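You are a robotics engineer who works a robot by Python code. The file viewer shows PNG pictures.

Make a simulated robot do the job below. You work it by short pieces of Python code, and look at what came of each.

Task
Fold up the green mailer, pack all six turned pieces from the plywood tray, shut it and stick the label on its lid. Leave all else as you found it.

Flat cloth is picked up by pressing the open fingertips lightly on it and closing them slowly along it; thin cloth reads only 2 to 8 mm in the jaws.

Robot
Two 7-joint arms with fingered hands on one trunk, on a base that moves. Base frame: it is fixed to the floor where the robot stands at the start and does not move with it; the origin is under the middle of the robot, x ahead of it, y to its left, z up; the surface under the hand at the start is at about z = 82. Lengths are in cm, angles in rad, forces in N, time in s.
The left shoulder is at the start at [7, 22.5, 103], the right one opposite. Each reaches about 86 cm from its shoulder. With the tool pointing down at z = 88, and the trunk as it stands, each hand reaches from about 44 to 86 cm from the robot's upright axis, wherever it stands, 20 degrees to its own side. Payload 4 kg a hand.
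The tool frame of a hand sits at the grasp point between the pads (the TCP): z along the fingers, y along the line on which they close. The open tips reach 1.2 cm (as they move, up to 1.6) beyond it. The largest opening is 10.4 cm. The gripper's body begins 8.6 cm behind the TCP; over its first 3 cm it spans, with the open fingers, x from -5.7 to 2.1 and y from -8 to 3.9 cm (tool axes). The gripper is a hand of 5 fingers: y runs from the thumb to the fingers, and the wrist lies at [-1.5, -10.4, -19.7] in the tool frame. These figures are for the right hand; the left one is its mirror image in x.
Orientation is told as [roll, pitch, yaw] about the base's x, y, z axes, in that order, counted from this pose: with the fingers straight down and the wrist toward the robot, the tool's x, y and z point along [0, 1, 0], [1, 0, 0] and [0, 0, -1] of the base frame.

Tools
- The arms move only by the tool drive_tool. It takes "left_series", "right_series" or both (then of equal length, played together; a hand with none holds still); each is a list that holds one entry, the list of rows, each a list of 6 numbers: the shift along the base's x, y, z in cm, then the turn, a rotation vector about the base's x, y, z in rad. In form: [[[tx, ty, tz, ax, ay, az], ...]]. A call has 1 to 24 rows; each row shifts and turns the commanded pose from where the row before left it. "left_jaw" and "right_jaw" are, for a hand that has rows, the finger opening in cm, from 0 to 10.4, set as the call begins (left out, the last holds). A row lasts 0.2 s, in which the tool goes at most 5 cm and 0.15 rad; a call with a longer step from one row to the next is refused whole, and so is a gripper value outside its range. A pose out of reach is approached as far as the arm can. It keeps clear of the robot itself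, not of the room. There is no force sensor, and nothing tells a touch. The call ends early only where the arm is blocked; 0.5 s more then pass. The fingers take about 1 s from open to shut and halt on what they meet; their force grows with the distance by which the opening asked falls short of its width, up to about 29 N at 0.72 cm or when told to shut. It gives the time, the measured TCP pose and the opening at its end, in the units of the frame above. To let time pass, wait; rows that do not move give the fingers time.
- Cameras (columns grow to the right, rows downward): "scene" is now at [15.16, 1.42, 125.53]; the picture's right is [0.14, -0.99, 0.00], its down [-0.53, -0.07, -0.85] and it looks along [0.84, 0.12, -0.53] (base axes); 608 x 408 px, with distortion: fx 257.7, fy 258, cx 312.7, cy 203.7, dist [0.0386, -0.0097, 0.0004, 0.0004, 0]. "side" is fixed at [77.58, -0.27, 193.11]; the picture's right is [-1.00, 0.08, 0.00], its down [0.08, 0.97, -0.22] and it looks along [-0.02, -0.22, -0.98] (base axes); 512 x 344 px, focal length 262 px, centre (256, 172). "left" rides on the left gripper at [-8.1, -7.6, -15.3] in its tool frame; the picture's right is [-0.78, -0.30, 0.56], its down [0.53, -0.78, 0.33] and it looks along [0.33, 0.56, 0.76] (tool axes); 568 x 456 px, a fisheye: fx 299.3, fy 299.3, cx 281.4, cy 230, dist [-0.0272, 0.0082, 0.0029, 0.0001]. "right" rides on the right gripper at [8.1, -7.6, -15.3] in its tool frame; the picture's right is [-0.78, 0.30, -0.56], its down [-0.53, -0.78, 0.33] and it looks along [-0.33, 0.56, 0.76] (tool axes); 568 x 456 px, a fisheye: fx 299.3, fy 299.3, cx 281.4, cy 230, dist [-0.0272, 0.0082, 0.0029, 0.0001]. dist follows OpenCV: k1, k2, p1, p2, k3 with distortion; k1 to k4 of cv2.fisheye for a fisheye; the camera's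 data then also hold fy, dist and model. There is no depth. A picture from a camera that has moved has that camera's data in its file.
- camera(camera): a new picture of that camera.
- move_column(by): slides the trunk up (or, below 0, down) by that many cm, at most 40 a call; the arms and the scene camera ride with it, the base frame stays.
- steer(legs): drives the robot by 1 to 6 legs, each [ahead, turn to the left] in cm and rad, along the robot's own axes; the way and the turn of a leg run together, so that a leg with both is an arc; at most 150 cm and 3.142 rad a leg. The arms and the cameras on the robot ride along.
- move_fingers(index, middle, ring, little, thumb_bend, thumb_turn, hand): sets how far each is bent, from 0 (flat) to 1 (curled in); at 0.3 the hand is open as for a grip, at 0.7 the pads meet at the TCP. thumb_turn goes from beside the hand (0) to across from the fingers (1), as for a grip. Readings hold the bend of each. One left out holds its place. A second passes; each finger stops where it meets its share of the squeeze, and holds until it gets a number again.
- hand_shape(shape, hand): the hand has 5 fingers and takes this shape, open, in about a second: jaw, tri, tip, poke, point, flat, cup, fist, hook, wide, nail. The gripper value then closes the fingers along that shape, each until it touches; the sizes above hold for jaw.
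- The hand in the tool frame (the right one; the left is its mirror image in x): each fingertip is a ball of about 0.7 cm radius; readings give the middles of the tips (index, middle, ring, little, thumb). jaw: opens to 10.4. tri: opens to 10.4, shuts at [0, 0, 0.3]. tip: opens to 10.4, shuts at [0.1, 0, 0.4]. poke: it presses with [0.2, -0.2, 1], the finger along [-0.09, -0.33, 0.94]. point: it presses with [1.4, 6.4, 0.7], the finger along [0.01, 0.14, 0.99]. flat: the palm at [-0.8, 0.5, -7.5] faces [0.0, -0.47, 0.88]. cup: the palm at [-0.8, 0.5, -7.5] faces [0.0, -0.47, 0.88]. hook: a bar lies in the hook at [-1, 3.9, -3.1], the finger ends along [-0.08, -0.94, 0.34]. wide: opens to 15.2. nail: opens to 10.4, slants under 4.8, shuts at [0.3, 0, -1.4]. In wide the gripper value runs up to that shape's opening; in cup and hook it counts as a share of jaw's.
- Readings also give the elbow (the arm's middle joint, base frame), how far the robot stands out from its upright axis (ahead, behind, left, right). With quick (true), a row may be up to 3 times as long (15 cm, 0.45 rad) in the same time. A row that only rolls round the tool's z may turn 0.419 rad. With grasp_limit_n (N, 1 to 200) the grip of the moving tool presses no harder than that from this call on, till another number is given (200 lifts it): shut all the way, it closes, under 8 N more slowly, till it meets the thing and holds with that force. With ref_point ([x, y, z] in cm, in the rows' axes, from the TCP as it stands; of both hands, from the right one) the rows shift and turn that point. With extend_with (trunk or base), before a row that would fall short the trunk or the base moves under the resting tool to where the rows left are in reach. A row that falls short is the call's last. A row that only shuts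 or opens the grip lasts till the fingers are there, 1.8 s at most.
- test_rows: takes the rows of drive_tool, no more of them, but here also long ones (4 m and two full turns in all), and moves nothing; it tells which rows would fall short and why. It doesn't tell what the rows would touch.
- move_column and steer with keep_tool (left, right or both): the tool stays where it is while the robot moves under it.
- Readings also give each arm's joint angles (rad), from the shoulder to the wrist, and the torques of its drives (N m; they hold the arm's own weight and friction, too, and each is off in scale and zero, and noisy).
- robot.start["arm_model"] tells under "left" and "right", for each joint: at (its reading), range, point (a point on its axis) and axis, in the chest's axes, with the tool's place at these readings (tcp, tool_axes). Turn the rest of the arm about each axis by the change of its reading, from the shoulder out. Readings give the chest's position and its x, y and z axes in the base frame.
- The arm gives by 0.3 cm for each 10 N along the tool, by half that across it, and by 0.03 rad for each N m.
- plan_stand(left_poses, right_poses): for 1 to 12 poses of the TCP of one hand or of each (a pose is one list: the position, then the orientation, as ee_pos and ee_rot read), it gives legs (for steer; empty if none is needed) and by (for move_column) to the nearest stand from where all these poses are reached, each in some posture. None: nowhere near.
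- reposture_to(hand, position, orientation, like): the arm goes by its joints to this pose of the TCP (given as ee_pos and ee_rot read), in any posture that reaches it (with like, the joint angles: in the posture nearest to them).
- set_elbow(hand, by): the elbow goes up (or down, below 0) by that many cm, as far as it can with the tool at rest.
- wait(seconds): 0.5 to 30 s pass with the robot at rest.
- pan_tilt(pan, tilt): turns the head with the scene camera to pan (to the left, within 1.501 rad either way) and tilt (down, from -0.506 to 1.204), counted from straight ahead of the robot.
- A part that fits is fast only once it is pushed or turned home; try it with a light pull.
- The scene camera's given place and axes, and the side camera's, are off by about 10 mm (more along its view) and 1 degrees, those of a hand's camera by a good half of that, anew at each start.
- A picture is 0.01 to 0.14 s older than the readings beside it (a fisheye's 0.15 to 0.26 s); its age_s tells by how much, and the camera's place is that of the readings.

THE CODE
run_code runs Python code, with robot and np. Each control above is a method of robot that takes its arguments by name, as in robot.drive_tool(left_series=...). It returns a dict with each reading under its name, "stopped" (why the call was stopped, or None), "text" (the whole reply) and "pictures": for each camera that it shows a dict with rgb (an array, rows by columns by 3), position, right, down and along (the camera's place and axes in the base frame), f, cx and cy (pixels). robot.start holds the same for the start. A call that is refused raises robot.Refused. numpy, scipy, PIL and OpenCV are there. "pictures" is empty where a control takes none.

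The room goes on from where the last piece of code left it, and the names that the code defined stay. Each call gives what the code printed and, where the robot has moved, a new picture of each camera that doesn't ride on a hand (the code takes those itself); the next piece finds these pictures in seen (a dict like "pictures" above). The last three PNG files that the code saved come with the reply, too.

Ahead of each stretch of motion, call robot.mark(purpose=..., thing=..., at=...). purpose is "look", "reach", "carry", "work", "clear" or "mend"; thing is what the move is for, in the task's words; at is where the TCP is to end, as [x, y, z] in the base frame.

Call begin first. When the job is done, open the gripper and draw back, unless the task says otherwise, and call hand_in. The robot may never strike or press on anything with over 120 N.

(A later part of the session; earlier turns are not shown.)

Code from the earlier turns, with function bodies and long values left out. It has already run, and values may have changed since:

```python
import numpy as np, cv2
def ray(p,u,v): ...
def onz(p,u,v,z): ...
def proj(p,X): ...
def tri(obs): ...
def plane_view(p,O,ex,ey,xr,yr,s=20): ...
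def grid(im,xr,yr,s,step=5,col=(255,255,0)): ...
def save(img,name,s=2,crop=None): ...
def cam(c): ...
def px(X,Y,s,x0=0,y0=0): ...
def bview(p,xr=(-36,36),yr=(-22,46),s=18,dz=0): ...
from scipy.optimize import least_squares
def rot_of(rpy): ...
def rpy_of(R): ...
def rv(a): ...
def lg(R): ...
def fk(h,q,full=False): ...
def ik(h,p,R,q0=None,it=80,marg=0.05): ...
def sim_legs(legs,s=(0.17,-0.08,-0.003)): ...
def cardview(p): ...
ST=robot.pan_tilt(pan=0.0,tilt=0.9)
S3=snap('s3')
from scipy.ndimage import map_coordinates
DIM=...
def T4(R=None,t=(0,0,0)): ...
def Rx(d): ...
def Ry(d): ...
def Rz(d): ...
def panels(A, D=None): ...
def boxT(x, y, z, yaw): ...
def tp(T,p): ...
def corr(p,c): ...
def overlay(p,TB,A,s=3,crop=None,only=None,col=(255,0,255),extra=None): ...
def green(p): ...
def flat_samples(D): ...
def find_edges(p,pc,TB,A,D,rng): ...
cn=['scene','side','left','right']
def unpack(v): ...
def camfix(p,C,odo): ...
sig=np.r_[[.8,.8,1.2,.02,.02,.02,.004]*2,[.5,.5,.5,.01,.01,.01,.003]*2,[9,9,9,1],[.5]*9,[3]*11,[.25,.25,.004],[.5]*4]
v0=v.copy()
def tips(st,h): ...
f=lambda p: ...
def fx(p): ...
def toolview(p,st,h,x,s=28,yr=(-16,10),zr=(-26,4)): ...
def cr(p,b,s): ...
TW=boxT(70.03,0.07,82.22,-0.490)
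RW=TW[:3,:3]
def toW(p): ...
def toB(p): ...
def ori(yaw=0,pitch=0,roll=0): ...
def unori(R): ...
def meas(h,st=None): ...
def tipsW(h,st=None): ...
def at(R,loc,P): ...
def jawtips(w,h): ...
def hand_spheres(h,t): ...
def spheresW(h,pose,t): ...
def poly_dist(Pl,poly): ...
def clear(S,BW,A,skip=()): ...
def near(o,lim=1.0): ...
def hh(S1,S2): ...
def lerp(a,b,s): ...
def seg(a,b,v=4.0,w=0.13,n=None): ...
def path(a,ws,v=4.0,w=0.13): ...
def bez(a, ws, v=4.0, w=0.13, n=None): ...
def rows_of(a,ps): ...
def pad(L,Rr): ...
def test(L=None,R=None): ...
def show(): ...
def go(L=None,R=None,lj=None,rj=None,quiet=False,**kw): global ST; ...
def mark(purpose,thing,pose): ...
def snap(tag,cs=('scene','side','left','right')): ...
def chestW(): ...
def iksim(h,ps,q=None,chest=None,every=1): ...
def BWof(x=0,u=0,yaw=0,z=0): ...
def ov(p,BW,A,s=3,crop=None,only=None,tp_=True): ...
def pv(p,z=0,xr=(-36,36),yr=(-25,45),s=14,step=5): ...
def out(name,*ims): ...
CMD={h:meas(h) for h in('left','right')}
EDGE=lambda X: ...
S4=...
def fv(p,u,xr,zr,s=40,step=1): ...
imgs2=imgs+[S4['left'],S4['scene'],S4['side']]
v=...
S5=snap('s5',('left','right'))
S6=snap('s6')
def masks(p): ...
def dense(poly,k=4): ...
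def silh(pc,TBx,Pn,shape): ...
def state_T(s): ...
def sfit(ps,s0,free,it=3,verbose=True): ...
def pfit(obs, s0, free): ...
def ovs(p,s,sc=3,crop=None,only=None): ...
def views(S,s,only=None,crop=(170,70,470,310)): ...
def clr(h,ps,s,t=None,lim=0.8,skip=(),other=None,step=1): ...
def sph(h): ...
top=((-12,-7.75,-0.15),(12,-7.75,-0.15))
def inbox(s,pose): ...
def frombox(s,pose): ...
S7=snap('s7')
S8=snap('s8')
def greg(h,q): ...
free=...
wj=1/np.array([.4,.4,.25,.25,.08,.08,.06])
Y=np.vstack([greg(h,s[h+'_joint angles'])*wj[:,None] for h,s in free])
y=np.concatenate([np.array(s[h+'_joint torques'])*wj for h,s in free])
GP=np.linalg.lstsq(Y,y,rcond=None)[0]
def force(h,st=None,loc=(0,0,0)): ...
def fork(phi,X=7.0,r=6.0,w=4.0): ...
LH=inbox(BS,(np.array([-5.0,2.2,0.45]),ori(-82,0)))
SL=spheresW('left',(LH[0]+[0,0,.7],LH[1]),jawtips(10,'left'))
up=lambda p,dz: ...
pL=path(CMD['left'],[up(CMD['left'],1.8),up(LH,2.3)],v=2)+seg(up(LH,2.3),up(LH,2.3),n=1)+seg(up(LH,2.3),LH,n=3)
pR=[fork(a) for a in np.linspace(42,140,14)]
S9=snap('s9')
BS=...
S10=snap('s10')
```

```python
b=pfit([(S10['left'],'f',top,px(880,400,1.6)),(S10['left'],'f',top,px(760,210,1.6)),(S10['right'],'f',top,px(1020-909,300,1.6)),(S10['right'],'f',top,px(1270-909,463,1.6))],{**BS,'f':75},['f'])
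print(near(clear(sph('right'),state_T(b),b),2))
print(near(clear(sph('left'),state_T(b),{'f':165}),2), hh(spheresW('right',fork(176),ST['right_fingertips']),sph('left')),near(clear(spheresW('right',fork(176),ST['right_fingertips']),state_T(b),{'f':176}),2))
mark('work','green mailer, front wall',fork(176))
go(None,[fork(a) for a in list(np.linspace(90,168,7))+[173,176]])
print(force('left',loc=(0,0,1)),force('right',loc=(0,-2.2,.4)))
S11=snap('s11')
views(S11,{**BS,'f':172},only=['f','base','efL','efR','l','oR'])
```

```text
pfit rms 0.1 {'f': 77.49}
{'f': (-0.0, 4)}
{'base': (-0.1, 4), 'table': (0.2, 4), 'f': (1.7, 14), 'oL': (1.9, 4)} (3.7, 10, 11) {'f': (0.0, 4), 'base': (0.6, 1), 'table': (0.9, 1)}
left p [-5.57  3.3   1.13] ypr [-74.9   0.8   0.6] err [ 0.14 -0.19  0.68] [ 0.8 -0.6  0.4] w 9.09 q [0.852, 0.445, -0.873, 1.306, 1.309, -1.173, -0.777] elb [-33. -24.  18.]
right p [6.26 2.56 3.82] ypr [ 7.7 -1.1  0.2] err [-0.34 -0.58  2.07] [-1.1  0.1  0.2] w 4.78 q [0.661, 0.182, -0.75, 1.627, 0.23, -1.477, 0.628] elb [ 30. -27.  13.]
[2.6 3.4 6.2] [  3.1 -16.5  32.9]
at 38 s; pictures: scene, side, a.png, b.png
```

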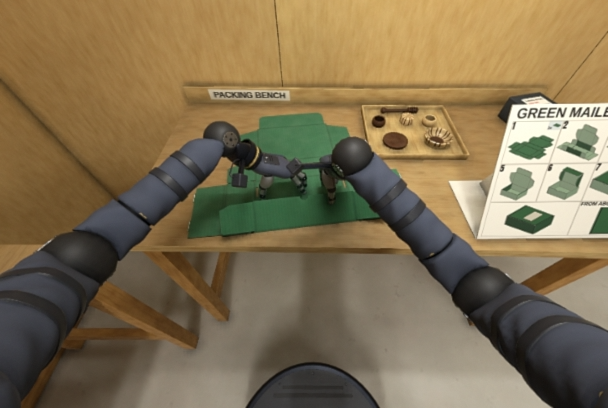

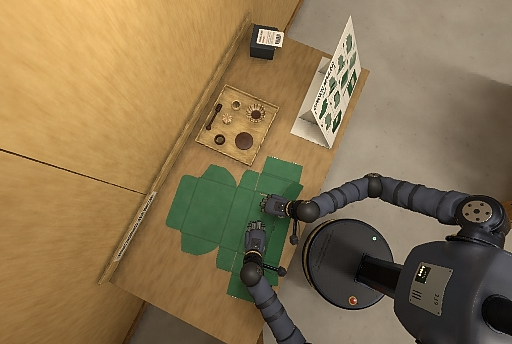

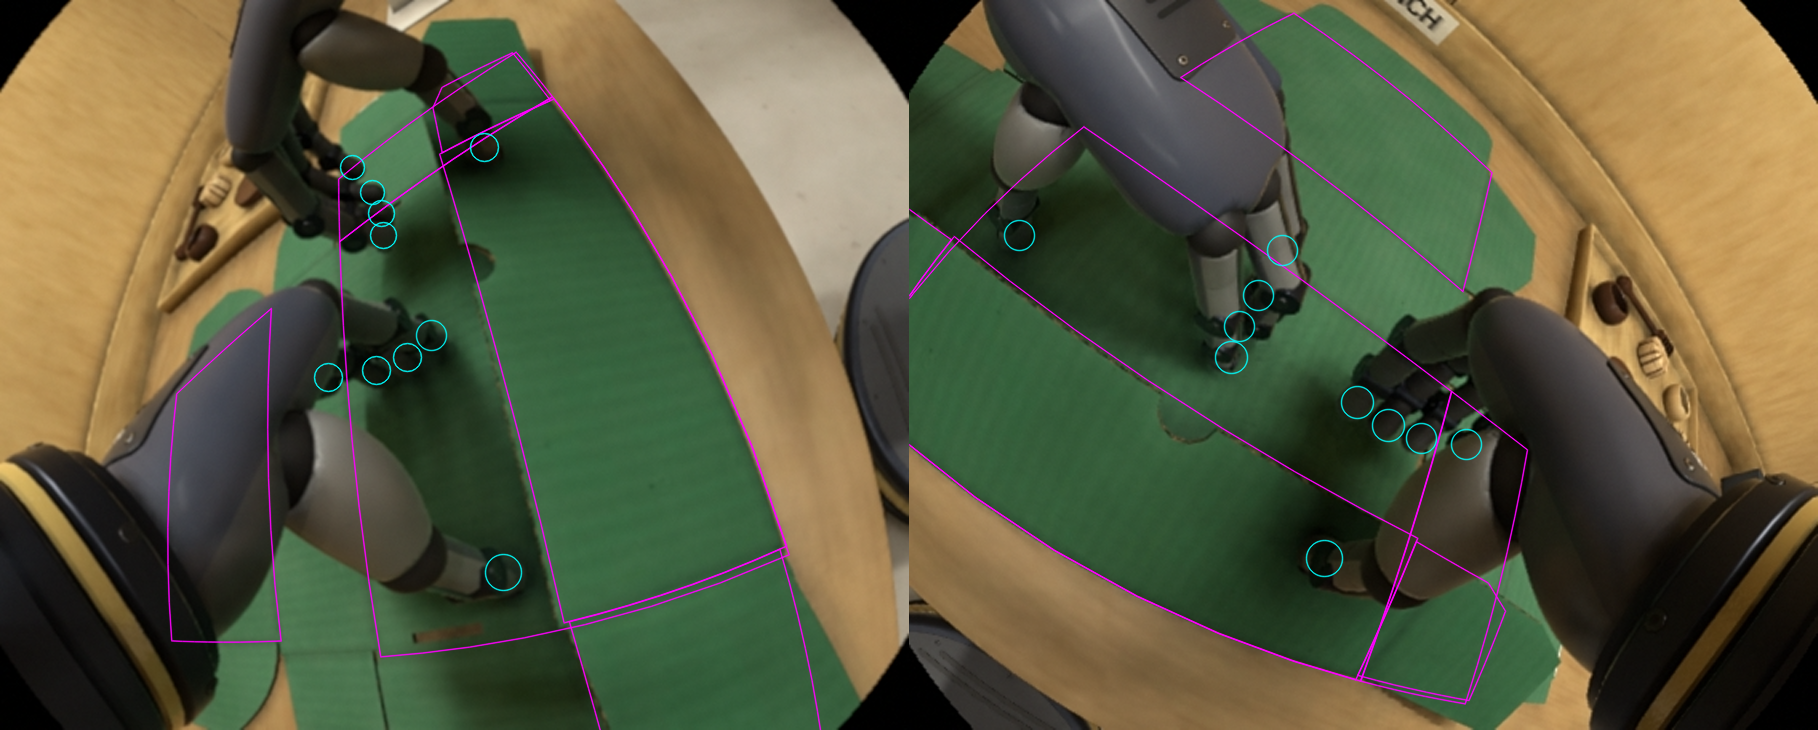

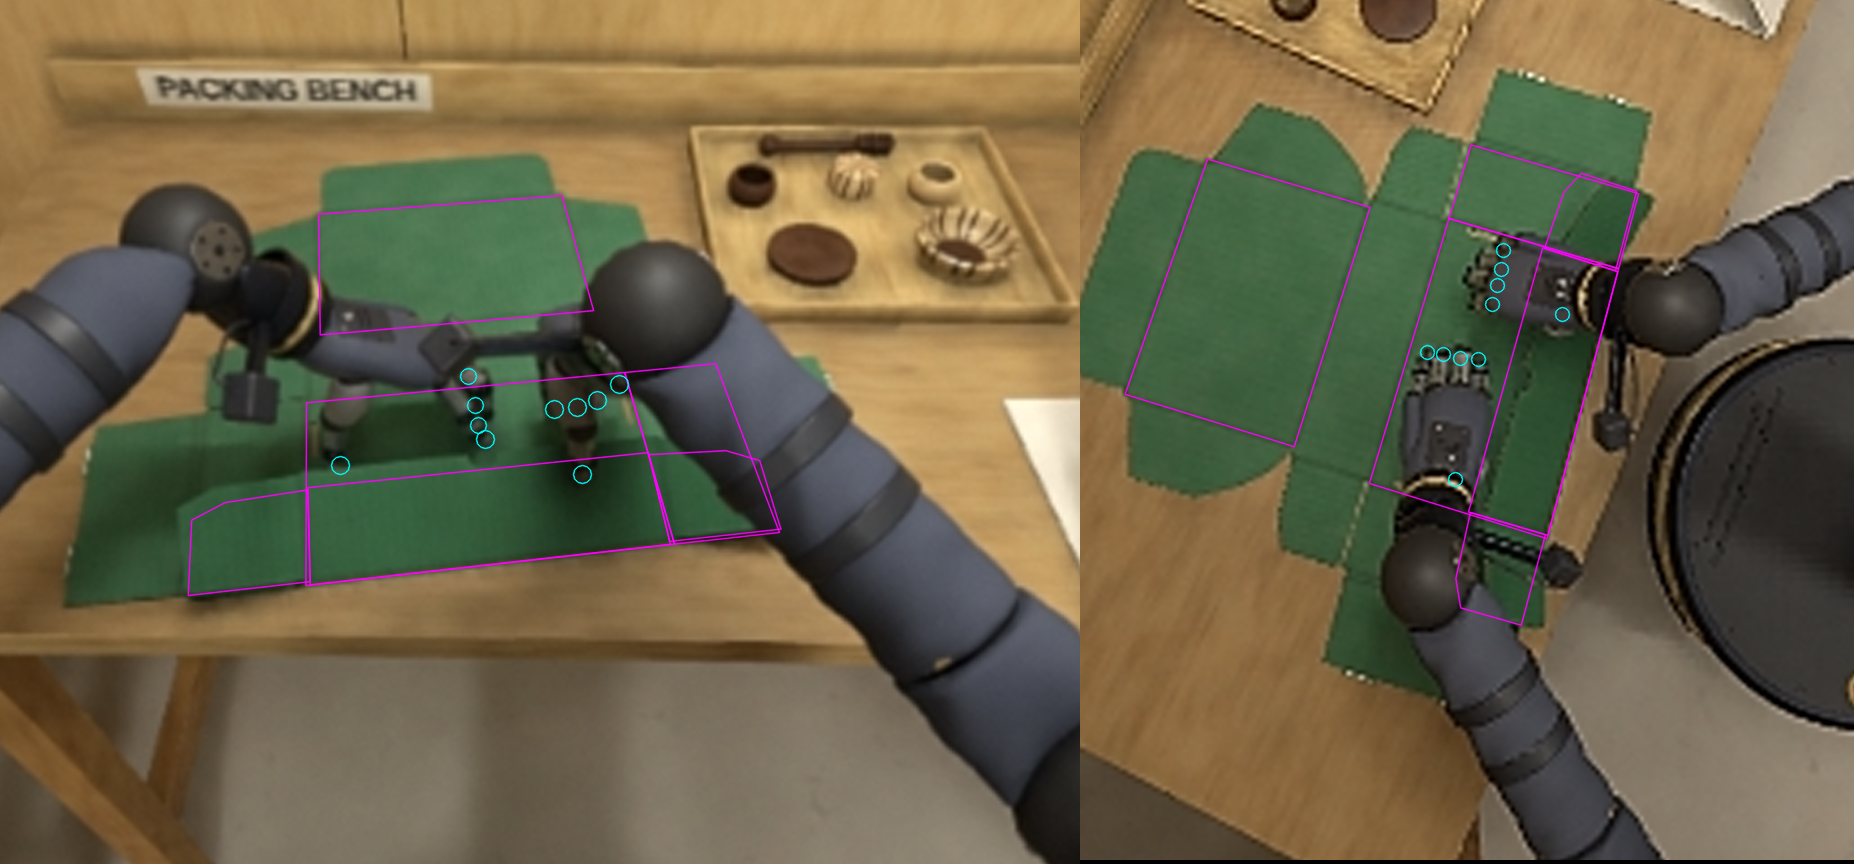

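```python
b=pfit([(S11['left'],'f',top,px(540,530,1.6)),(S11['left'],'f',top,px(488,330,1.6)),(S11['right'],'f',top,px(1020-909,295,1.6)),(S11['right'],'f',top,px(1280-909,465,1.6))],{**BS,'f':155},['f'])
mark('work','green mailer, front wall',fork(74))
go(None,[fork(a) for a in np.linspace(160,74,9)])
print(force('left',loc=(0,0,1)),force('right',loc=(0,-2.2,.4)))
S12=snap('s12')
views(S12,{**BS,'f':85},only=['f','base','efL','efR','l','oR'])
```

```text
pfit rms 0.04 {'f': 146.42}
left p [-5.7   3.74  1.19] ypr [-74.9   1.1   0.4] err [0.01 0.25 0.74] [ 0.7 -0.9  0.3] w 9.92 q [0.852, 0.45, -0.869, 1.314, 1.312, -1.175, -0.773] elb [-33. -24.  19.]
right p [ 7.54 -5.35  6.47] ypr [ 7.5 12.3 -0.1] err [-0.2   0.1   0.06] [ 0.3 -0.  -0. ] w 4.03 q [0.442, 0.344, -0.829, 2.11, -0.023, -1.503, 0.782] elb [ 35. -34.  10.]
[-1.6  0.7 10.6] [ 0.5 -0.2  0.2]
at 41 s; pictures: scene, side, a.png, b.png
```

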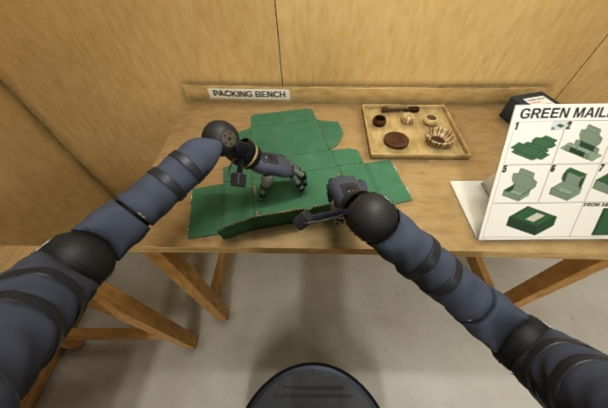

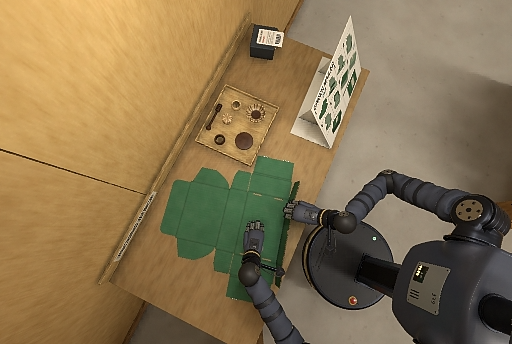

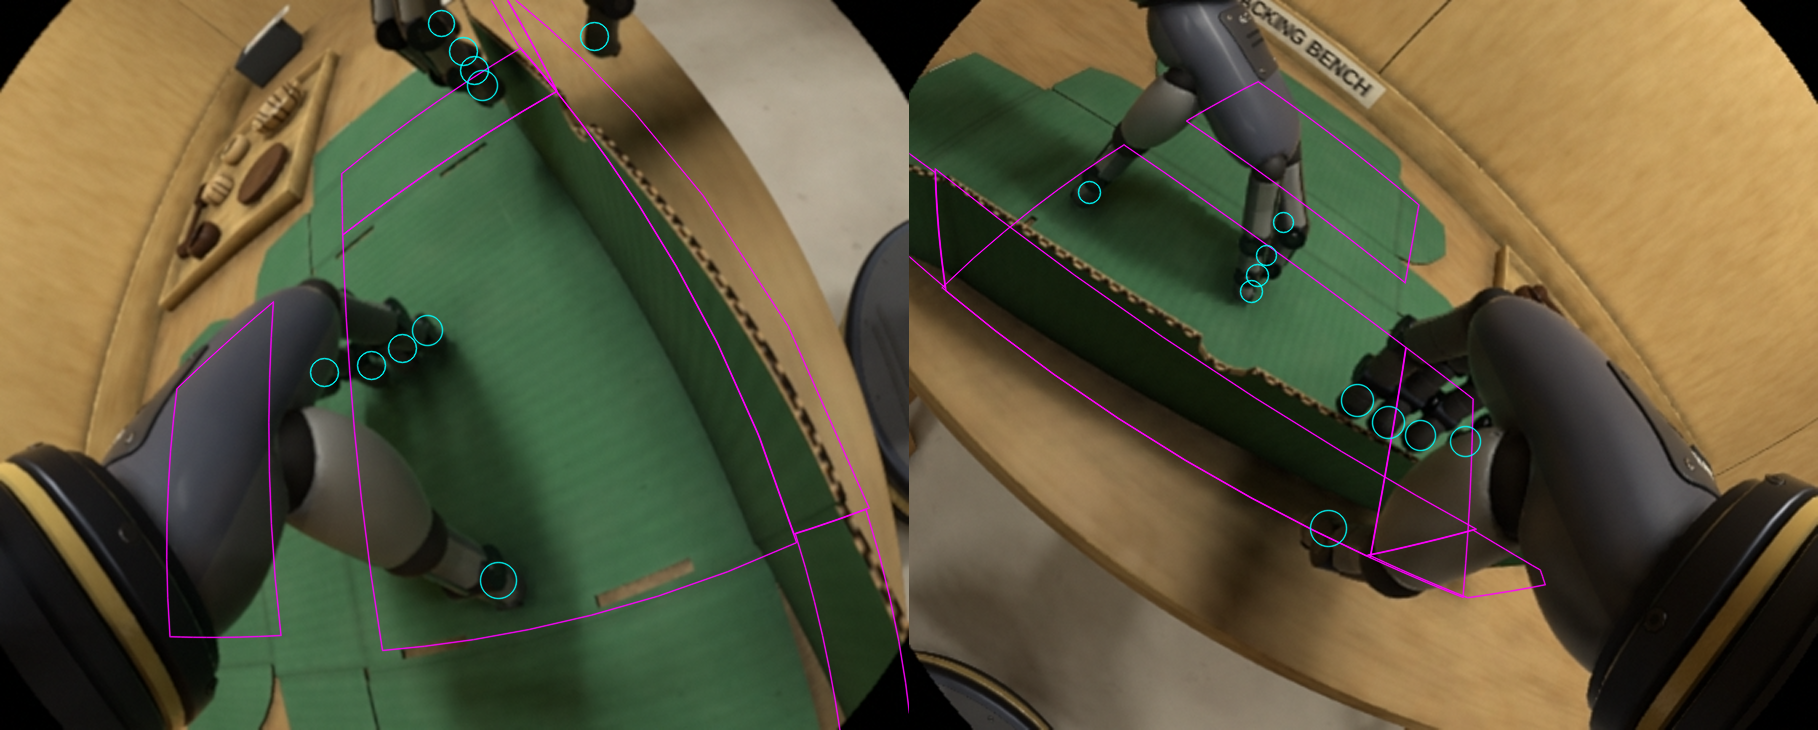

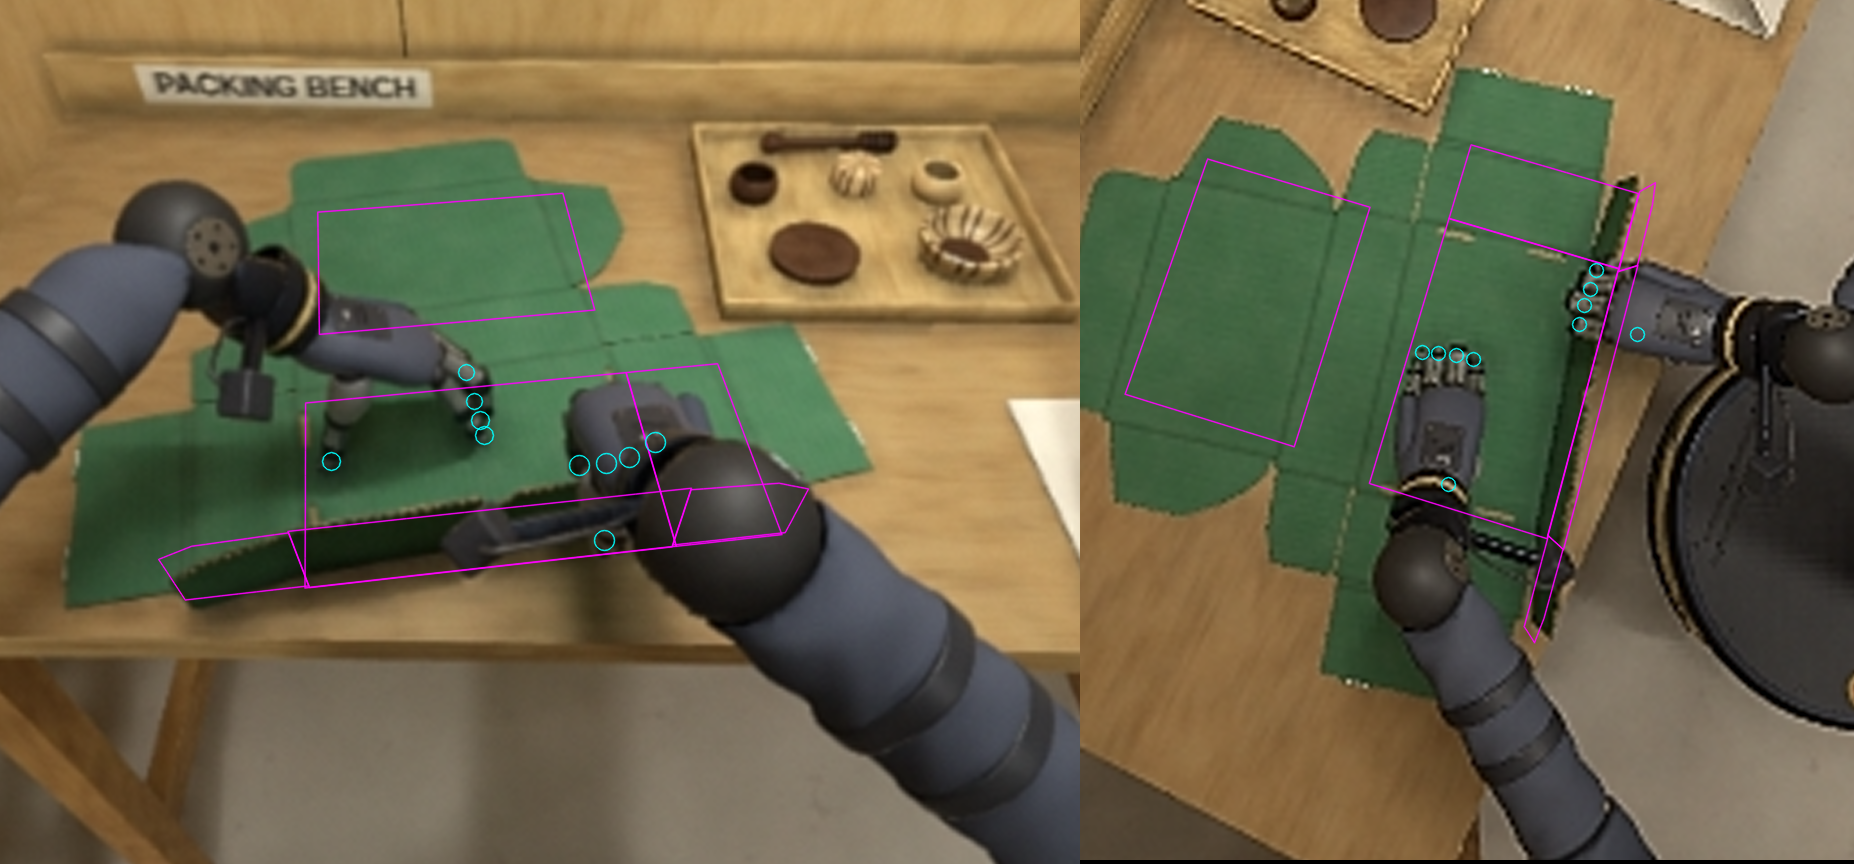

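```python
BS=sfit([S12[c] for c in cn],{**BS,'f':86,'yaw':11.5,'u':4,'x':-0.6,'efL':-15,'efR':-10},['x','u','yaw'],it=3)
et=lambda s:((s*1,-7.45,-0.15),(s*5,-7.25,-0.15))
BS=pfit([(S12['left'],'f',top,px(780,375,1.6)),(S12['left'],'f',top,px(660,205,1.6)),(S12['right'],'f',top,px(1020-909,215,1.6)),(S12['right'],'f',top,px(1300-909,395,1.6)),(S12['left'],'efL',et(-1),px(895,610,1.6)),(S12['scene'],'efL',et(-1),px(225,560,3.6,170,70)),(S12['side'],'efR',(8.18,-6.1,-.15),px(1634-1080,180,4.3,170,140))],BS,['f','efL','efR'])
print(near(clear(sph('right'),state_T(BS),BS),2))
views(S12,BS)
save(S12['left'],'c.png',5,(400,260,568,456))
```

```text
sfit 9293 -> 8130 {'x': -0.81, 'u': 3.55, 'yaw': 12.35}
pfit rms 0.3 {'f': 85.28, 'efL': -12.56, 'efR': -9.5}
{'f': (0.4, 2), 'efR': (1.6, 3)}
at 41 s; pictures: a.png, b.png, c.png
```

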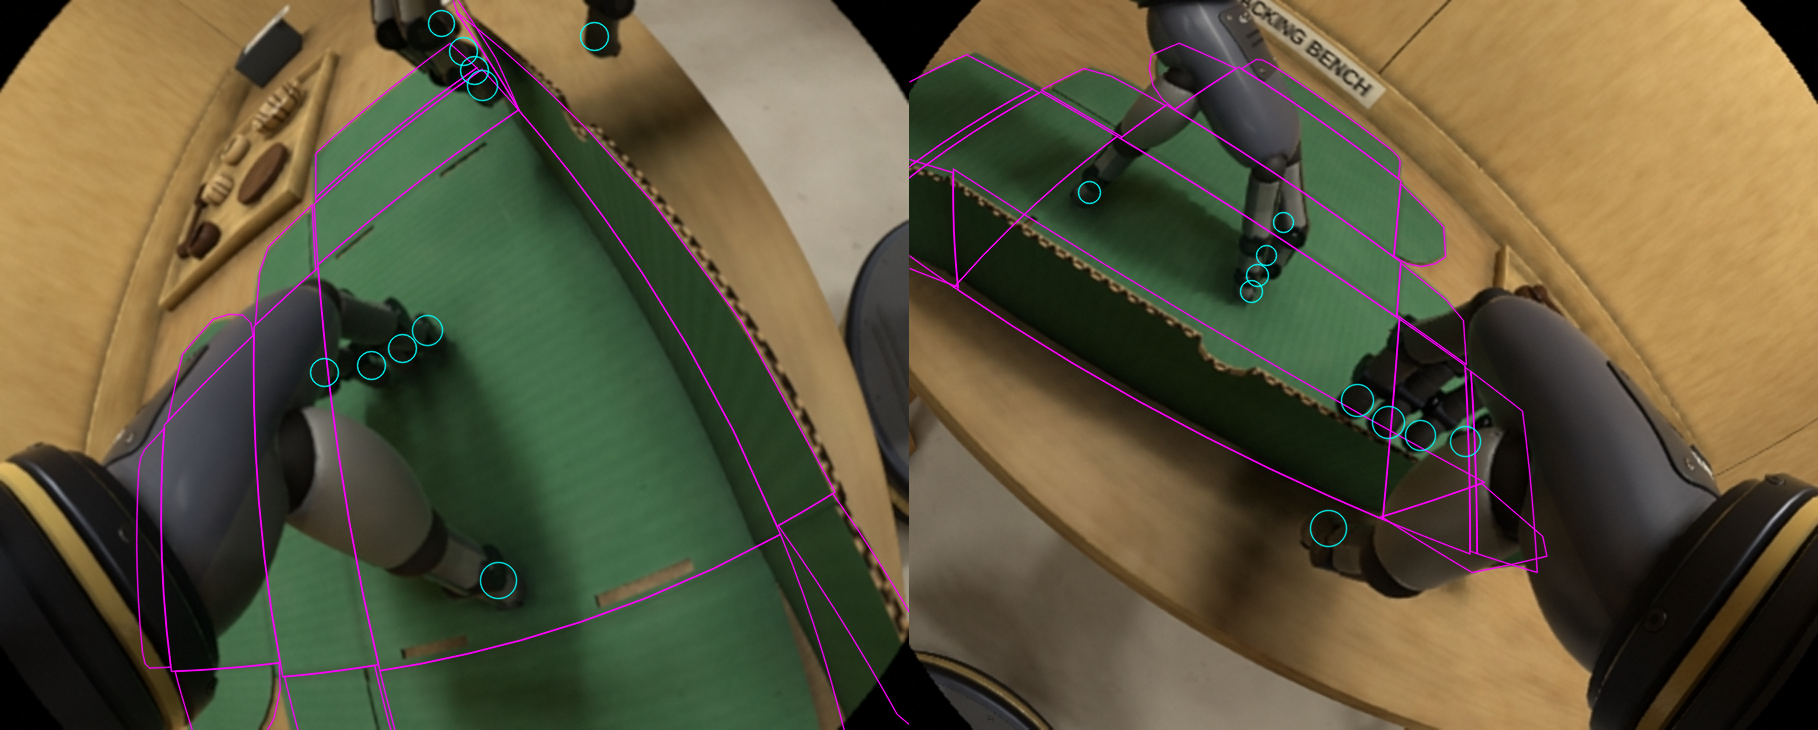

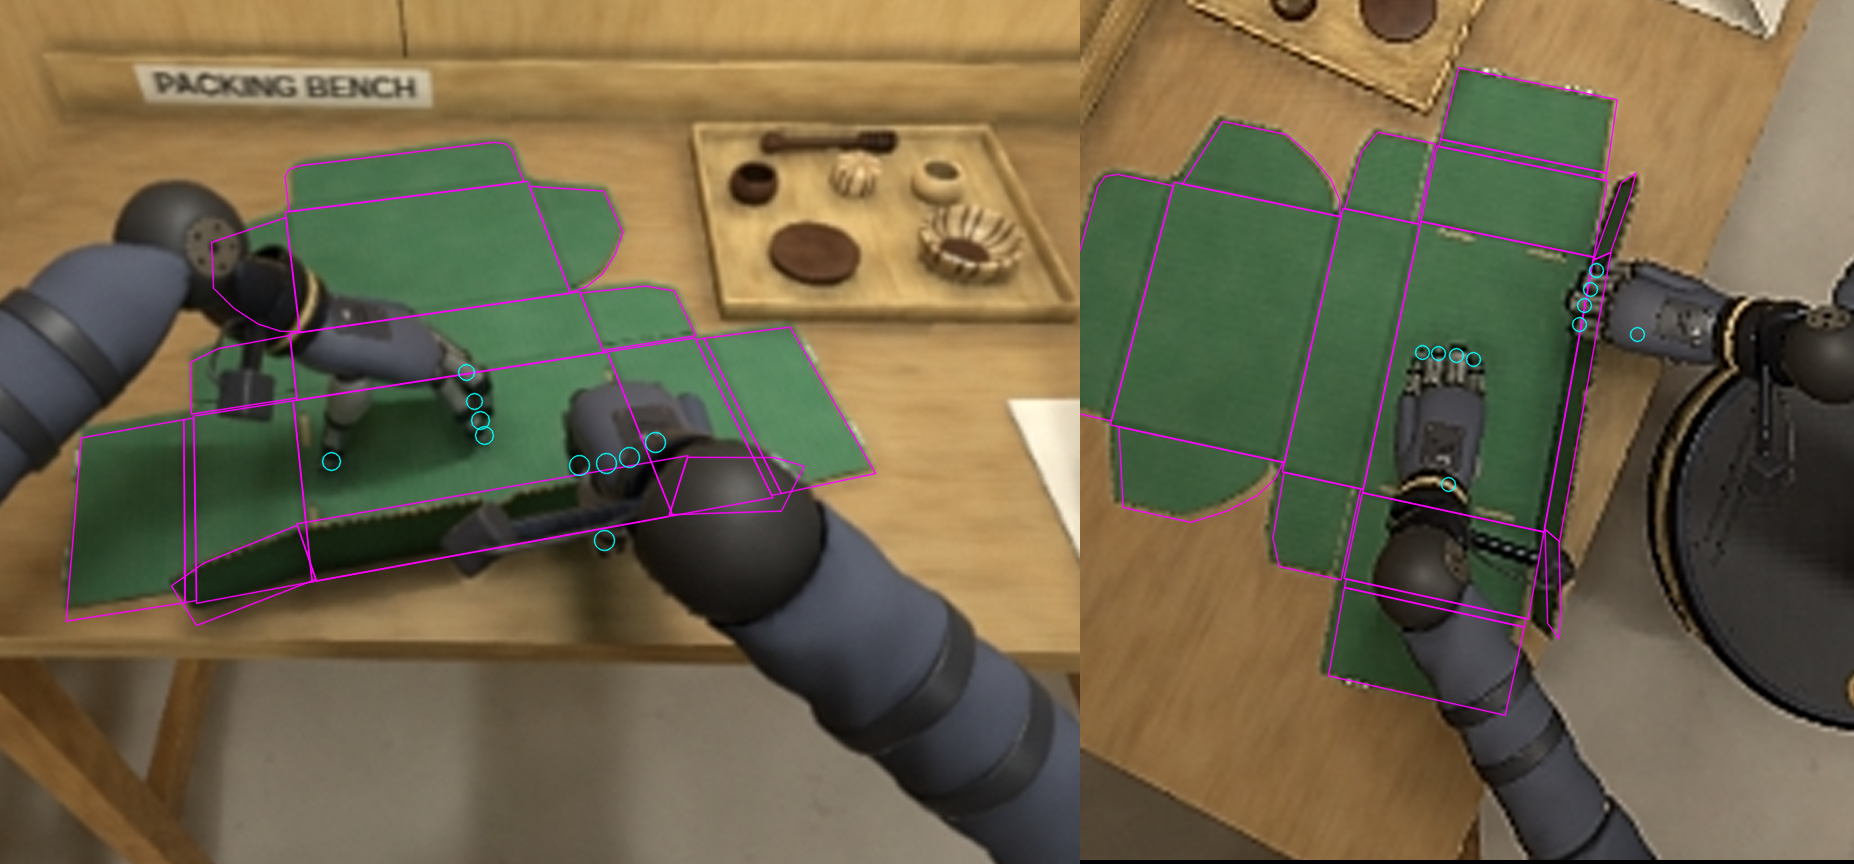

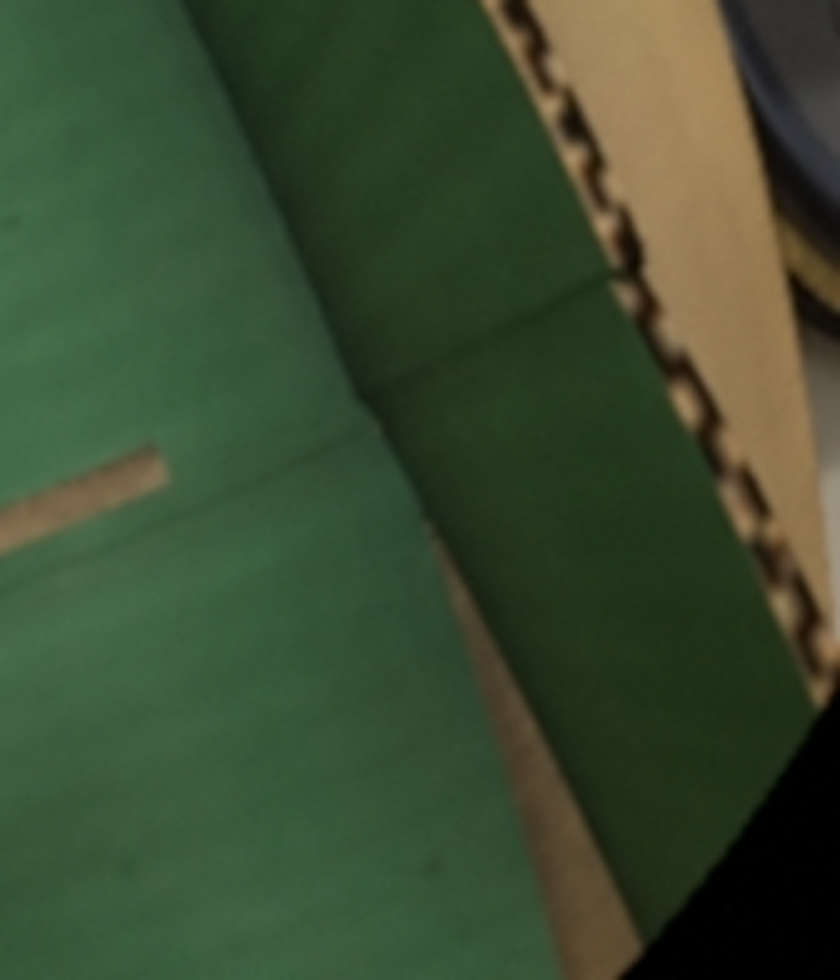

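```python
C1={'left':np.array([0.062,-0.244,-0.355,-0.013,-0.005,-0.003,-0.001]),'right':np.array([0.346,-0.538,0.21,-0.008,0.003,-0.007,0])}
# seen centres of the tips, from the enlarged picture, less the offset that both hands share
seenL={4:px(1105-700,350,7,260,320),0:px(490,290,7,200,170),1:px(368,375,7,200,170),2:px(235,435,7,200,170)}
seenR={4:px(938-700,938-560,7,205,325),0:px(148,848-560,7,270,175),1:px(268,935-560,7,270,175),2:px(400,1000-560,7,270,175)}
st3=S4['left']['st']; TIPS={}
def toolcam(h):
    p=S3[h]; R=rot_of([0,0,0]); m=-1 if h=='left' else 1
    r=np.array([-0.7765,0.296*m,-0.5563*m]); d=np.array([-0.5342*m,-0.7775,0.332]); a=np.array([-0.3343*m,0.555,0.7618])
    return dict(p,position=np.array([8.1*m,-7.6,-15.3]),right=r,down=d,along=a)
ft={'left':np.array(robot.start['left_fingertips']),'right':np.array(robot.start['right_fingertips'])}
sym={4:(4.1,-3.0),0:(1.8,-2.6),1:(2.0,-2.9),2:(2,-2.2)}
imgs3=imgs2+[S5['left']]
for it,rng in enumerate([3,2.5]):
    C,TB,D,A,odo,bias=unpack(v)
    E=[find_edges(p,camfix(p,C,odo),TB,A,D,rng*(2 if p['tag'] in('s4','s5') and p['name']=='left' else 1)) for p in imgs3]
    def res(v):
        C,TB,D,A,odo,bias=unpack(v[:59]); Pn=panels(A,D); X=np.array([tp(TB@Pn[n][0],pt) for n,pt,nr in flat_samples(D)]); r=[]
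        for i,(p,e) in enumerate(zip(imgs3,E)):
            k=[x[0] for x in e]; pc=corr(camfix(p,C,odo),v[59+6*i:65+6*i]); uv=proj(pc,X[k]); r.append((((uv-np.array([x[1] for x in e]))*np.array([x[2] for x in e])).sum(1)+bias[cn.index(p['name'])])/0.6)
        for h,sn,m in(('left',seenL,1),('right',seenR,-1)):
            for k,uv in sn.items(): r.append((proj(corr(toolcam(h),C[h]),ft[h][k])+0.7*np.array([m*sym[k][0],sym[k][1]])-uv)/1.5)
        return np.r_[np.concatenate(r),(v[:59]-v0)/sig,v[59:]/sg2]
    sg2=np.concatenate([([.09]*3+[.0012]*3) if p['name']!='side' else [.001]*3+[1e-5]*3 for p in imgs3])
    so=least_squares(res,np.r_[v[:59],np.zeros(len(sg2))],loss='soft_l1',x_scale=np.r_[sig,sg2],max_nfev=12); v=so.x[:59]
C3,TB3,D3,A3,odo,bias=unpack(v); print(C3,toW(v[28:31]),v[31]); CAL=C3
src6='''
def out_samples():
    E=[]; d=type('d',(),DIM)
    for n,(T,poly) in panels({}).items():
        q=np.array(poly,float); c=q.mean(0)
        for i in range(len(q)):
            a,b=q[i],q[(i+1)%len(q)]; L=np.linalg.norm(b-a)
            if L<2.2: continue
            nr=np.array([b[1]-a[1],a[0]-b[0]])/L; nr*=np.sign(nr@((a+b)/2-c))
            for t in np.linspace(0.8/L,1-0.8/L,max(2,int(L/1.3))):
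                pt=a+(b-a)*t
                if n=='f' and abs(pt[0])<1.8: continue
                E.append((n,pt,nr))
    return E
OS=out_samples()
def edge_obs(p,s,rng):
    pc=fx(p); r=p['rgb'].astype(float); m=r.mean(-1)+8; G=(r[...,1]-r[...,0])/m; Pn=panels(s); TB=TW@state_T(s); o=[]
    M=silh(pc,TB,Pn,G.shape)
    for k,(n,pt,nr) in enumerate(OS):
        T=TB@Pn[n][0]; X=tp(T,[*pt,-0.1]); uv=proj(pc,X); dist=np.linalg.norm(X-pc['position']); R=max(1.5,rng*p['f']/dist)
        if not(R+4<uv[0]<G.shape[1]-R-4 and R+4<uv[1]<G.shape[0]-R-4): continue
        tg=proj(pc,tp(T,[*(pt+0.2*np.array([-nr[1],nr[0]])),-0.1]))-uv; tg/=np.linalg.norm(tg); nn=np.array([-tg[1],tg[0]])
        f=lambda I,q:map_coordinates(I,[q[...,1].ravel(),q[...,0].ravel()],order=1)
        a,b=f(M,np.array([uv-2.5*nn,uv+2.5*nn]))
        if a<b: nn=-nn; a,b=b,a
        if a<0.9 or b>0.1: continue
        t=np.arange(-R-2,R+2.01,0.25); q=uv+t[:,None]*nn
        g=sum(f(G,q+j*tg) for j in(-1,0,1))/3; rr=sum(f(r[...,0],q+j*tg) for j in(-1,0,1))/3
        if g[:4].mean()<0.12 or g[-4:].mean()>0.0: continue
        ra,rb=rr[:4].mean(),rr[-4:].mean()
        if rb-ra<30: continue
        h=(ra+rb)/2; i=np.where((rr[:-1]<h)&(rr[1:]>=h))[0]
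        if len(i)!=1: continue
        i=i[0]; o.append((k,uv+(t[i]+0.25*(h-rr[i])/(rr[i+1]-rr[i]))*nn,nn,max(0.12,0.5*dist/p['f'])*p['f']/dist))
    return o
def efit(ps,s0,free,rngs=(1.5,0.8,0.5),obs=()):
    s=dict(s0); v0=np.array([s0.get(k,0) for k in free],float); sg=np.array([2. if k in('x','u','z') else 5. if k in('yaw','rx','ry') else 12. for k in free]); pcs=[fx(p) for p in ps]
    for rng in rngs:
        E=[edge_obs(p,s,rng) for p in ps]
        def mk(v): q=dict(s); q.update({k:float(x) for k,x in zip(free,v)}); return q
        def res(v):
            q=mk(v); Pn=panels(q); TB=TW@state_T(q); Ts={n:TB@Pn[n][0] for n in Pn}; r=[]
            for pc,e in zip(pcs,E):
                if not e: continue
                X=np.array([Ts[OS[x[0]][0]][:3]@[*OS[x[0]][1],-0.1,1] for x in e])
                r.append(((proj(pc,X)-np.array([x[1] for x in e]))*np.array([x[2] for x in e])).sum(1)/np.array([x[3] for x in e]))
            for p,n,pt,uv in obs:
                T=Ts[n]; pc=fx(p); d=ray(pc,*uv); o=pc['position']
                if np.ndim(pt)==1: r.append(np.cross(tp(T,pt)-o,d)/0.08)
                else:
                    a,b=tp(T,pt[0]),tp(T,pt[1]); nn=np.cross(b-a,d); r.append([(a-o)@nn/np.linalg.norm(nn)/0.08])
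            return np.r_[np.concatenate(r),(v-v0)/sg]
        so=least_squares(res,[s.get(k,0) for k in free],loss='soft_l1',x_scale=sg); s=mk(so.x)
    sd=np.sqrt(np.diag(np.linalg.inv(so.jac.T@so.jac)))
    print('efit n',[len(e) for e in E],'rms',np.sqrt(np.mean(so.fun**2)).round(2),{k:(round(s[k],2),round(float(x),1)) for k,x in zip(free,sd)}); return s
def touch(h,t,R,s,panel,pt,side=-1,ref=0,gap=0.0):
    # pose with orientation R (work frame) whose tip ref lies off the panel's point pt, just touching the panel from that side (-1: the outer face)
    T,poly=panels(s)[panel]; M=state_T(s)@T; n=M[:3,2]*side; P=tp(M,[pt[0],pt[1],-0.15]); S=hand_spheres(h,t); loc=np.array(t[ref]); Q=(S[:,:3]-loc)@R.T
    for d in np.arange(7,0.3,-0.05):
        Pl=(P+n*d+Q-M[:3,3])@M[:3,:3]
        if (poly_dist(Pl,poly)-S[:,3]).min()<=gap: break
    return at(R,loc,P+n*d)
def bori(s,yaw=0,pitch=0,roll=0): return state_T(s)[:3,:3]@ori(yaw,pitch,roll)
def up(p,dz): return (p[0]+[0,0,dz],p[1])
def allc(S): return [S[c] for c in cn if c in S]
'''
open('util6.py','w').write(src6); exec(src6)
BS=efit(allc(S12),{**BS,'u':4.1,'yaw':11.5},['x','u','yaw','f','efL','efR'],obs=[(S12['right'],'f',top,px(1020-909,215,1.6)),(S12['right'],'f',top,px(1300-909,395,1.6)),(S12['left'],'f',top,px(780,375,1.6))])
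views(S12,BS)
```

```text
{'scene': array([-0.597,  0.777,  2.134, -0.018,  0.002, -0.007, -0.002]), 'side': array([ 0.638,  0.275,  1.289, -0.009,  0.005, -0.008,  0.001]), 'left': array([-0.044, -0.119, -0.206, -0.01 , -0.002, -0.003, -0.001]), 'right': array([ 0.325, -0.531,  0.195, -0.01 ,  0.003, -0.006, -0.001])} [ 0.087 -0.077 -0.066] -0.49223439591979434
efit n [116, 127, 32, 77] rms 1.0 {'x': (-0.65, 0.0), 'u': (4.18, 0.0), 'yaw': (11.49, 0.1), 'f': (79.26, 0.3), 'efL': (-9.59, 0.6), 'efR': (-9.78, 0.8)}
at 41 s; pictures: a.png, b.png
```

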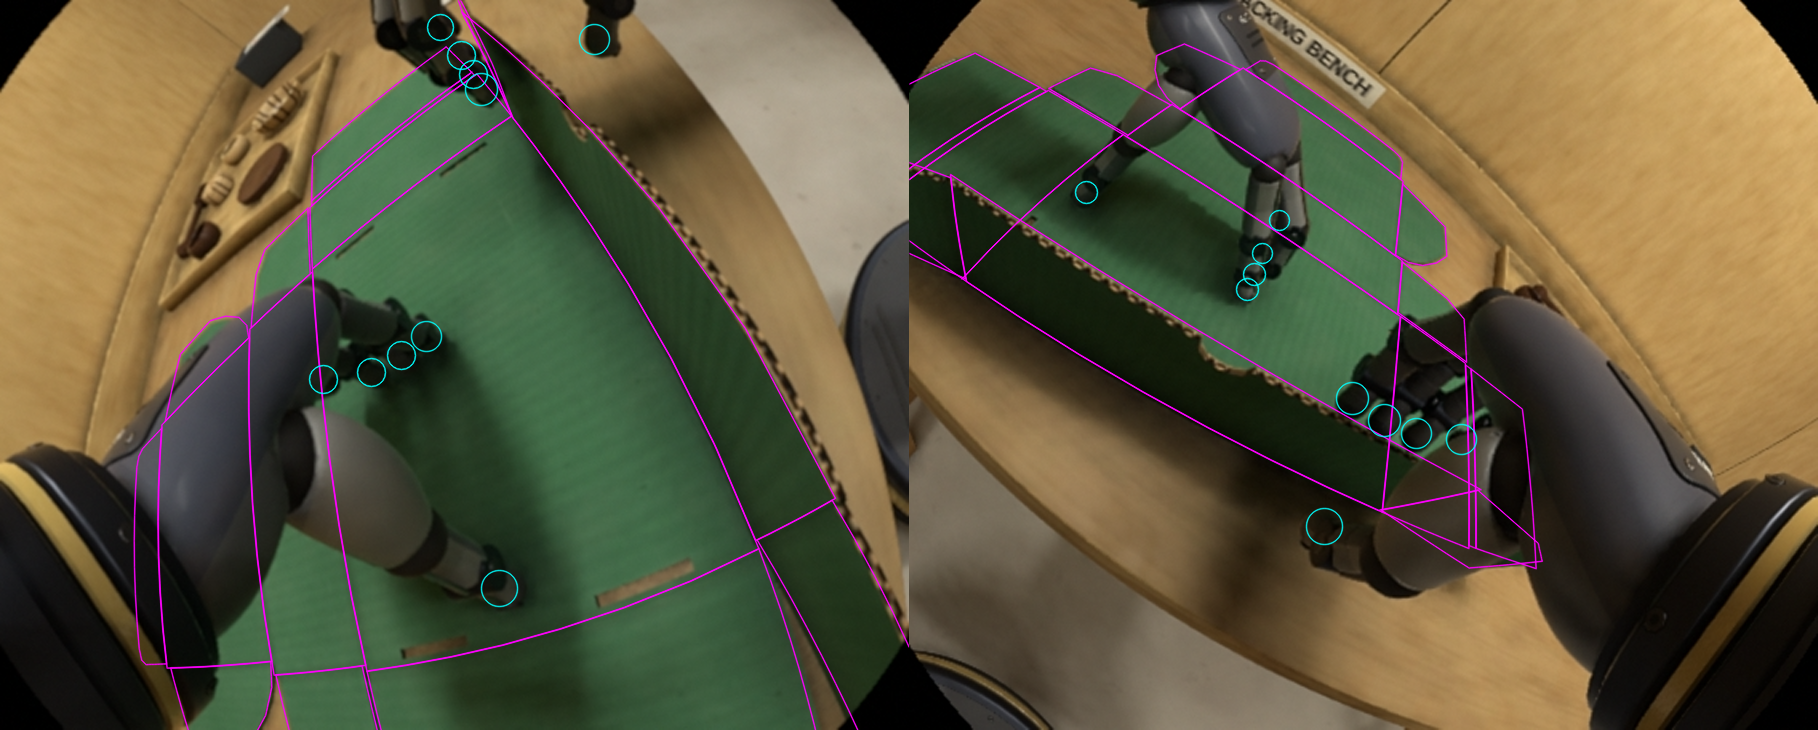

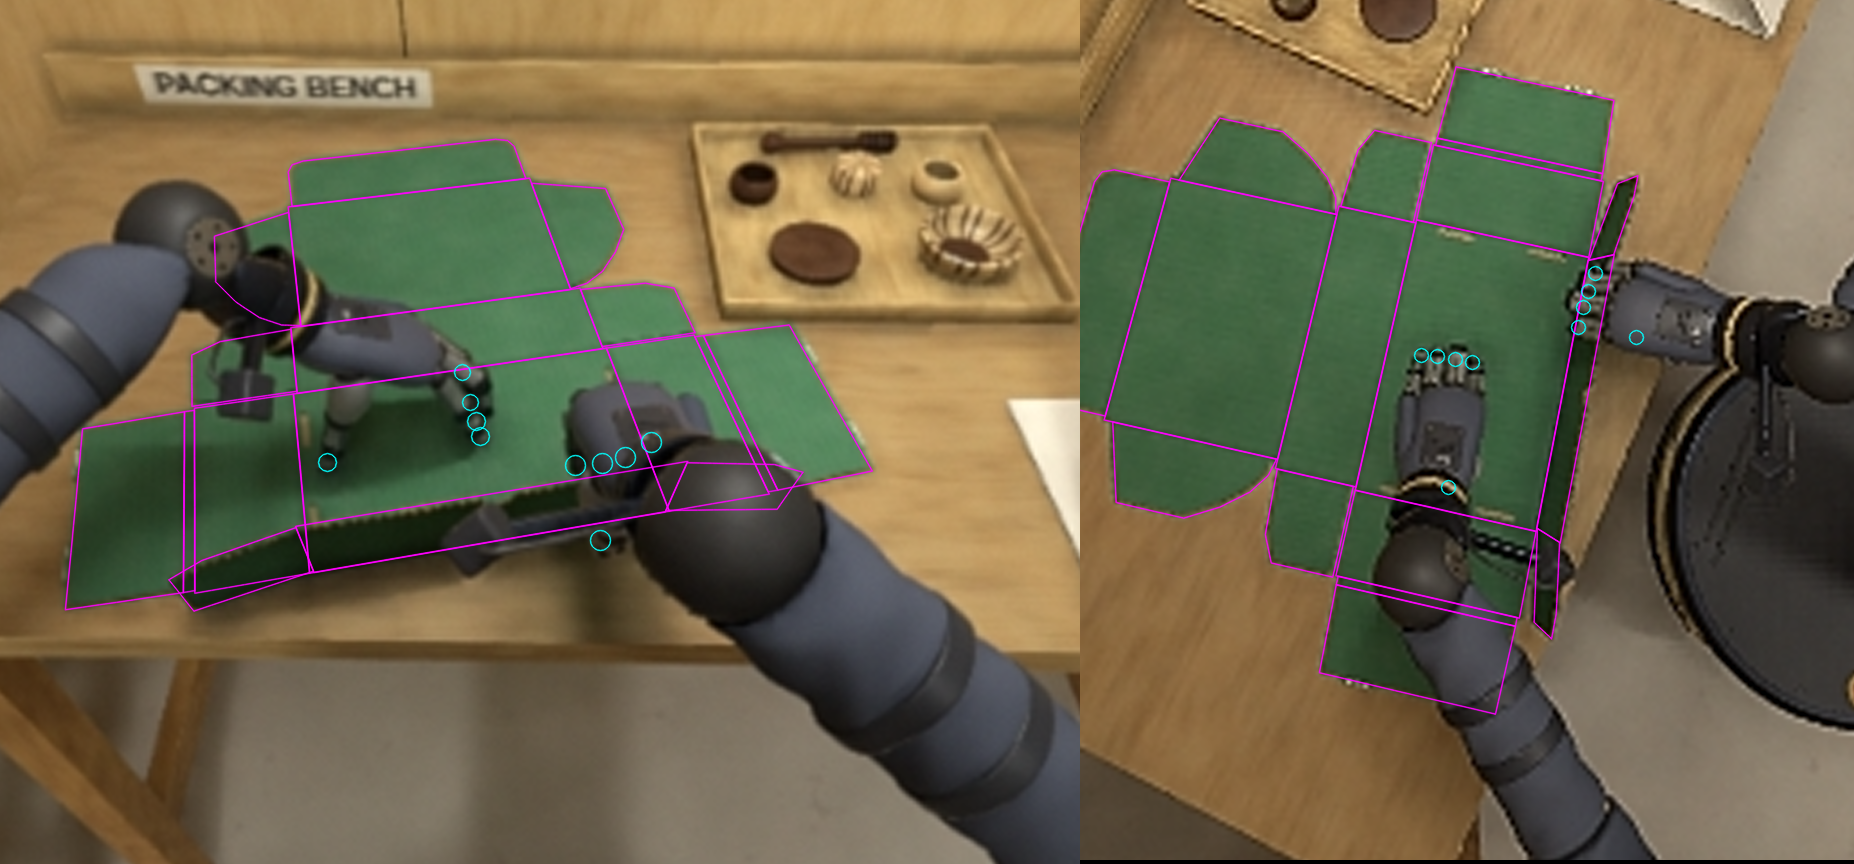

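```python
RP=inbox(BS,(np.array([6.5,-8.85,5.2]),ori(0,2)))
tL=jawtips(0,'left'); SR=spheresW('right',RP,jawtips(0.3,'right'))
def earL(e,s):
    R=bori(s,np.interp(e,[-10,40,90,145],[-20,-35,-50,-65]),np.interp(e,[-10,145],[12,8]))
    r=np.interp(e,[-10,45,90],[4.0,5.2,5.8])
    return touch('left',tL,R,{**s,'efL':e},'efL',(-r,-4.2))
s={**BS,'f':88}
es=np.arange(-10,143,11.7); pe=[earL(e,s) for e in es]
for e,p in zip(es,pe): print(round(e),frombox(s,p)[0].round(1),near(clear(spheresW('left',p,tL),state_T(s),{**s,'efL':e}),1.5),hh(spheresW('left',p,tL),SR))
E0=earL(-26,s)
pa=seg(CMD['left'],up(CMD['left'],4),n=2)
pa+=bez(pa[-1],[up(CMD['left'],14),up(E0,13),E0],v=3.5)
clr('left',pa,s,jawtips(5,'left'),lim=2,other=SR)
test(pa+pe,seg(CMD['right'],RP))
```

```text
-10 [-16.7 -14.3   4.3] {'efL': (-0.0, 12)} (9.8, 22, 22)
2 [-17.9 -12.9   4.3] {'efL': (-0.0, 12)} (10.5, 22, 22)
13 [-18.7 -11.2   4.4] {'efL': (-0.0, 12)} (11.1, 22, 22)
25 [-19.1  -9.6   4.4] {'efL': (-0.0, 11)} (11.5, 22, 22)
37 [-19.   -7.9   4.5] {'efL': (-0.0, 11)} (11.7, 22, 22)
48 [-18.7  -6.4   4.6] {'efL': (-0.0, 10)} (11.8, 22, 22)
60 [-18.1  -5.2   4.6] {'efL': (-0.0, 10)} (11.8, 22, 22)
72 [-17.2  -4.2   4.6] {'efL': (-0.0, 10)} (11.7, 22, 22)
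84 [-16.2  -3.3   4.7] {'efL': (-0.0, 10)} (11.5, 22, 22)
95 [-14.9  -2.8   4.7] {'efL': (-0.0, 10)} (11.0, 22, 22)
107 [-13.6  -2.6   4.7] {'efL': (-0.0, 10)} (10.4, 22, 22)
119 [-12.3  -2.8   4.7] {'efL': (-0.0, 10)} (9.8, 22, 22)
130 [-11.   -3.2   4.7] {'efL': (-0.0, 10)} (9.2, 22, 22)
142 [-9.9 -3.9  4.7] {'efL': (-0.0, 10)} (8.6, 22, 22)
  left 0 [-5.7  3.5  2.4] {'base': (1.3, 1), 'table': (1.6, 1)} (7.1, 10, 10)
  left 11 [-11.9 -13.7   7.6] {'efL': (1.0, 2)} (8.8, 20, 22)
  left 12 [-12.  -14.2   4.2] {'efL': (0.6, 12)} (9.7, 22, 22)
left 27 every row is in reach
left fingertips at the last pose, as now bent (base frame): [[73.5, 3.5, 87.3], [75.1, 3.6, 87.2], [76.9, 3.9, 87.6], [78.3, 4.6, 89.4], [72.3, 14.8, 85.8]]
right 2 every row is in reach
right fingertips at the last pose, as now bent (base frame): [[66.5, -5.3, 87.2], [66.0, -6.9, 87.2], [65.6, -8.4, 87.6], [65.3, -10.0, 88.8], [61.0, -4.3, 87.1]]
at 41 s; pictures: scene, side
```

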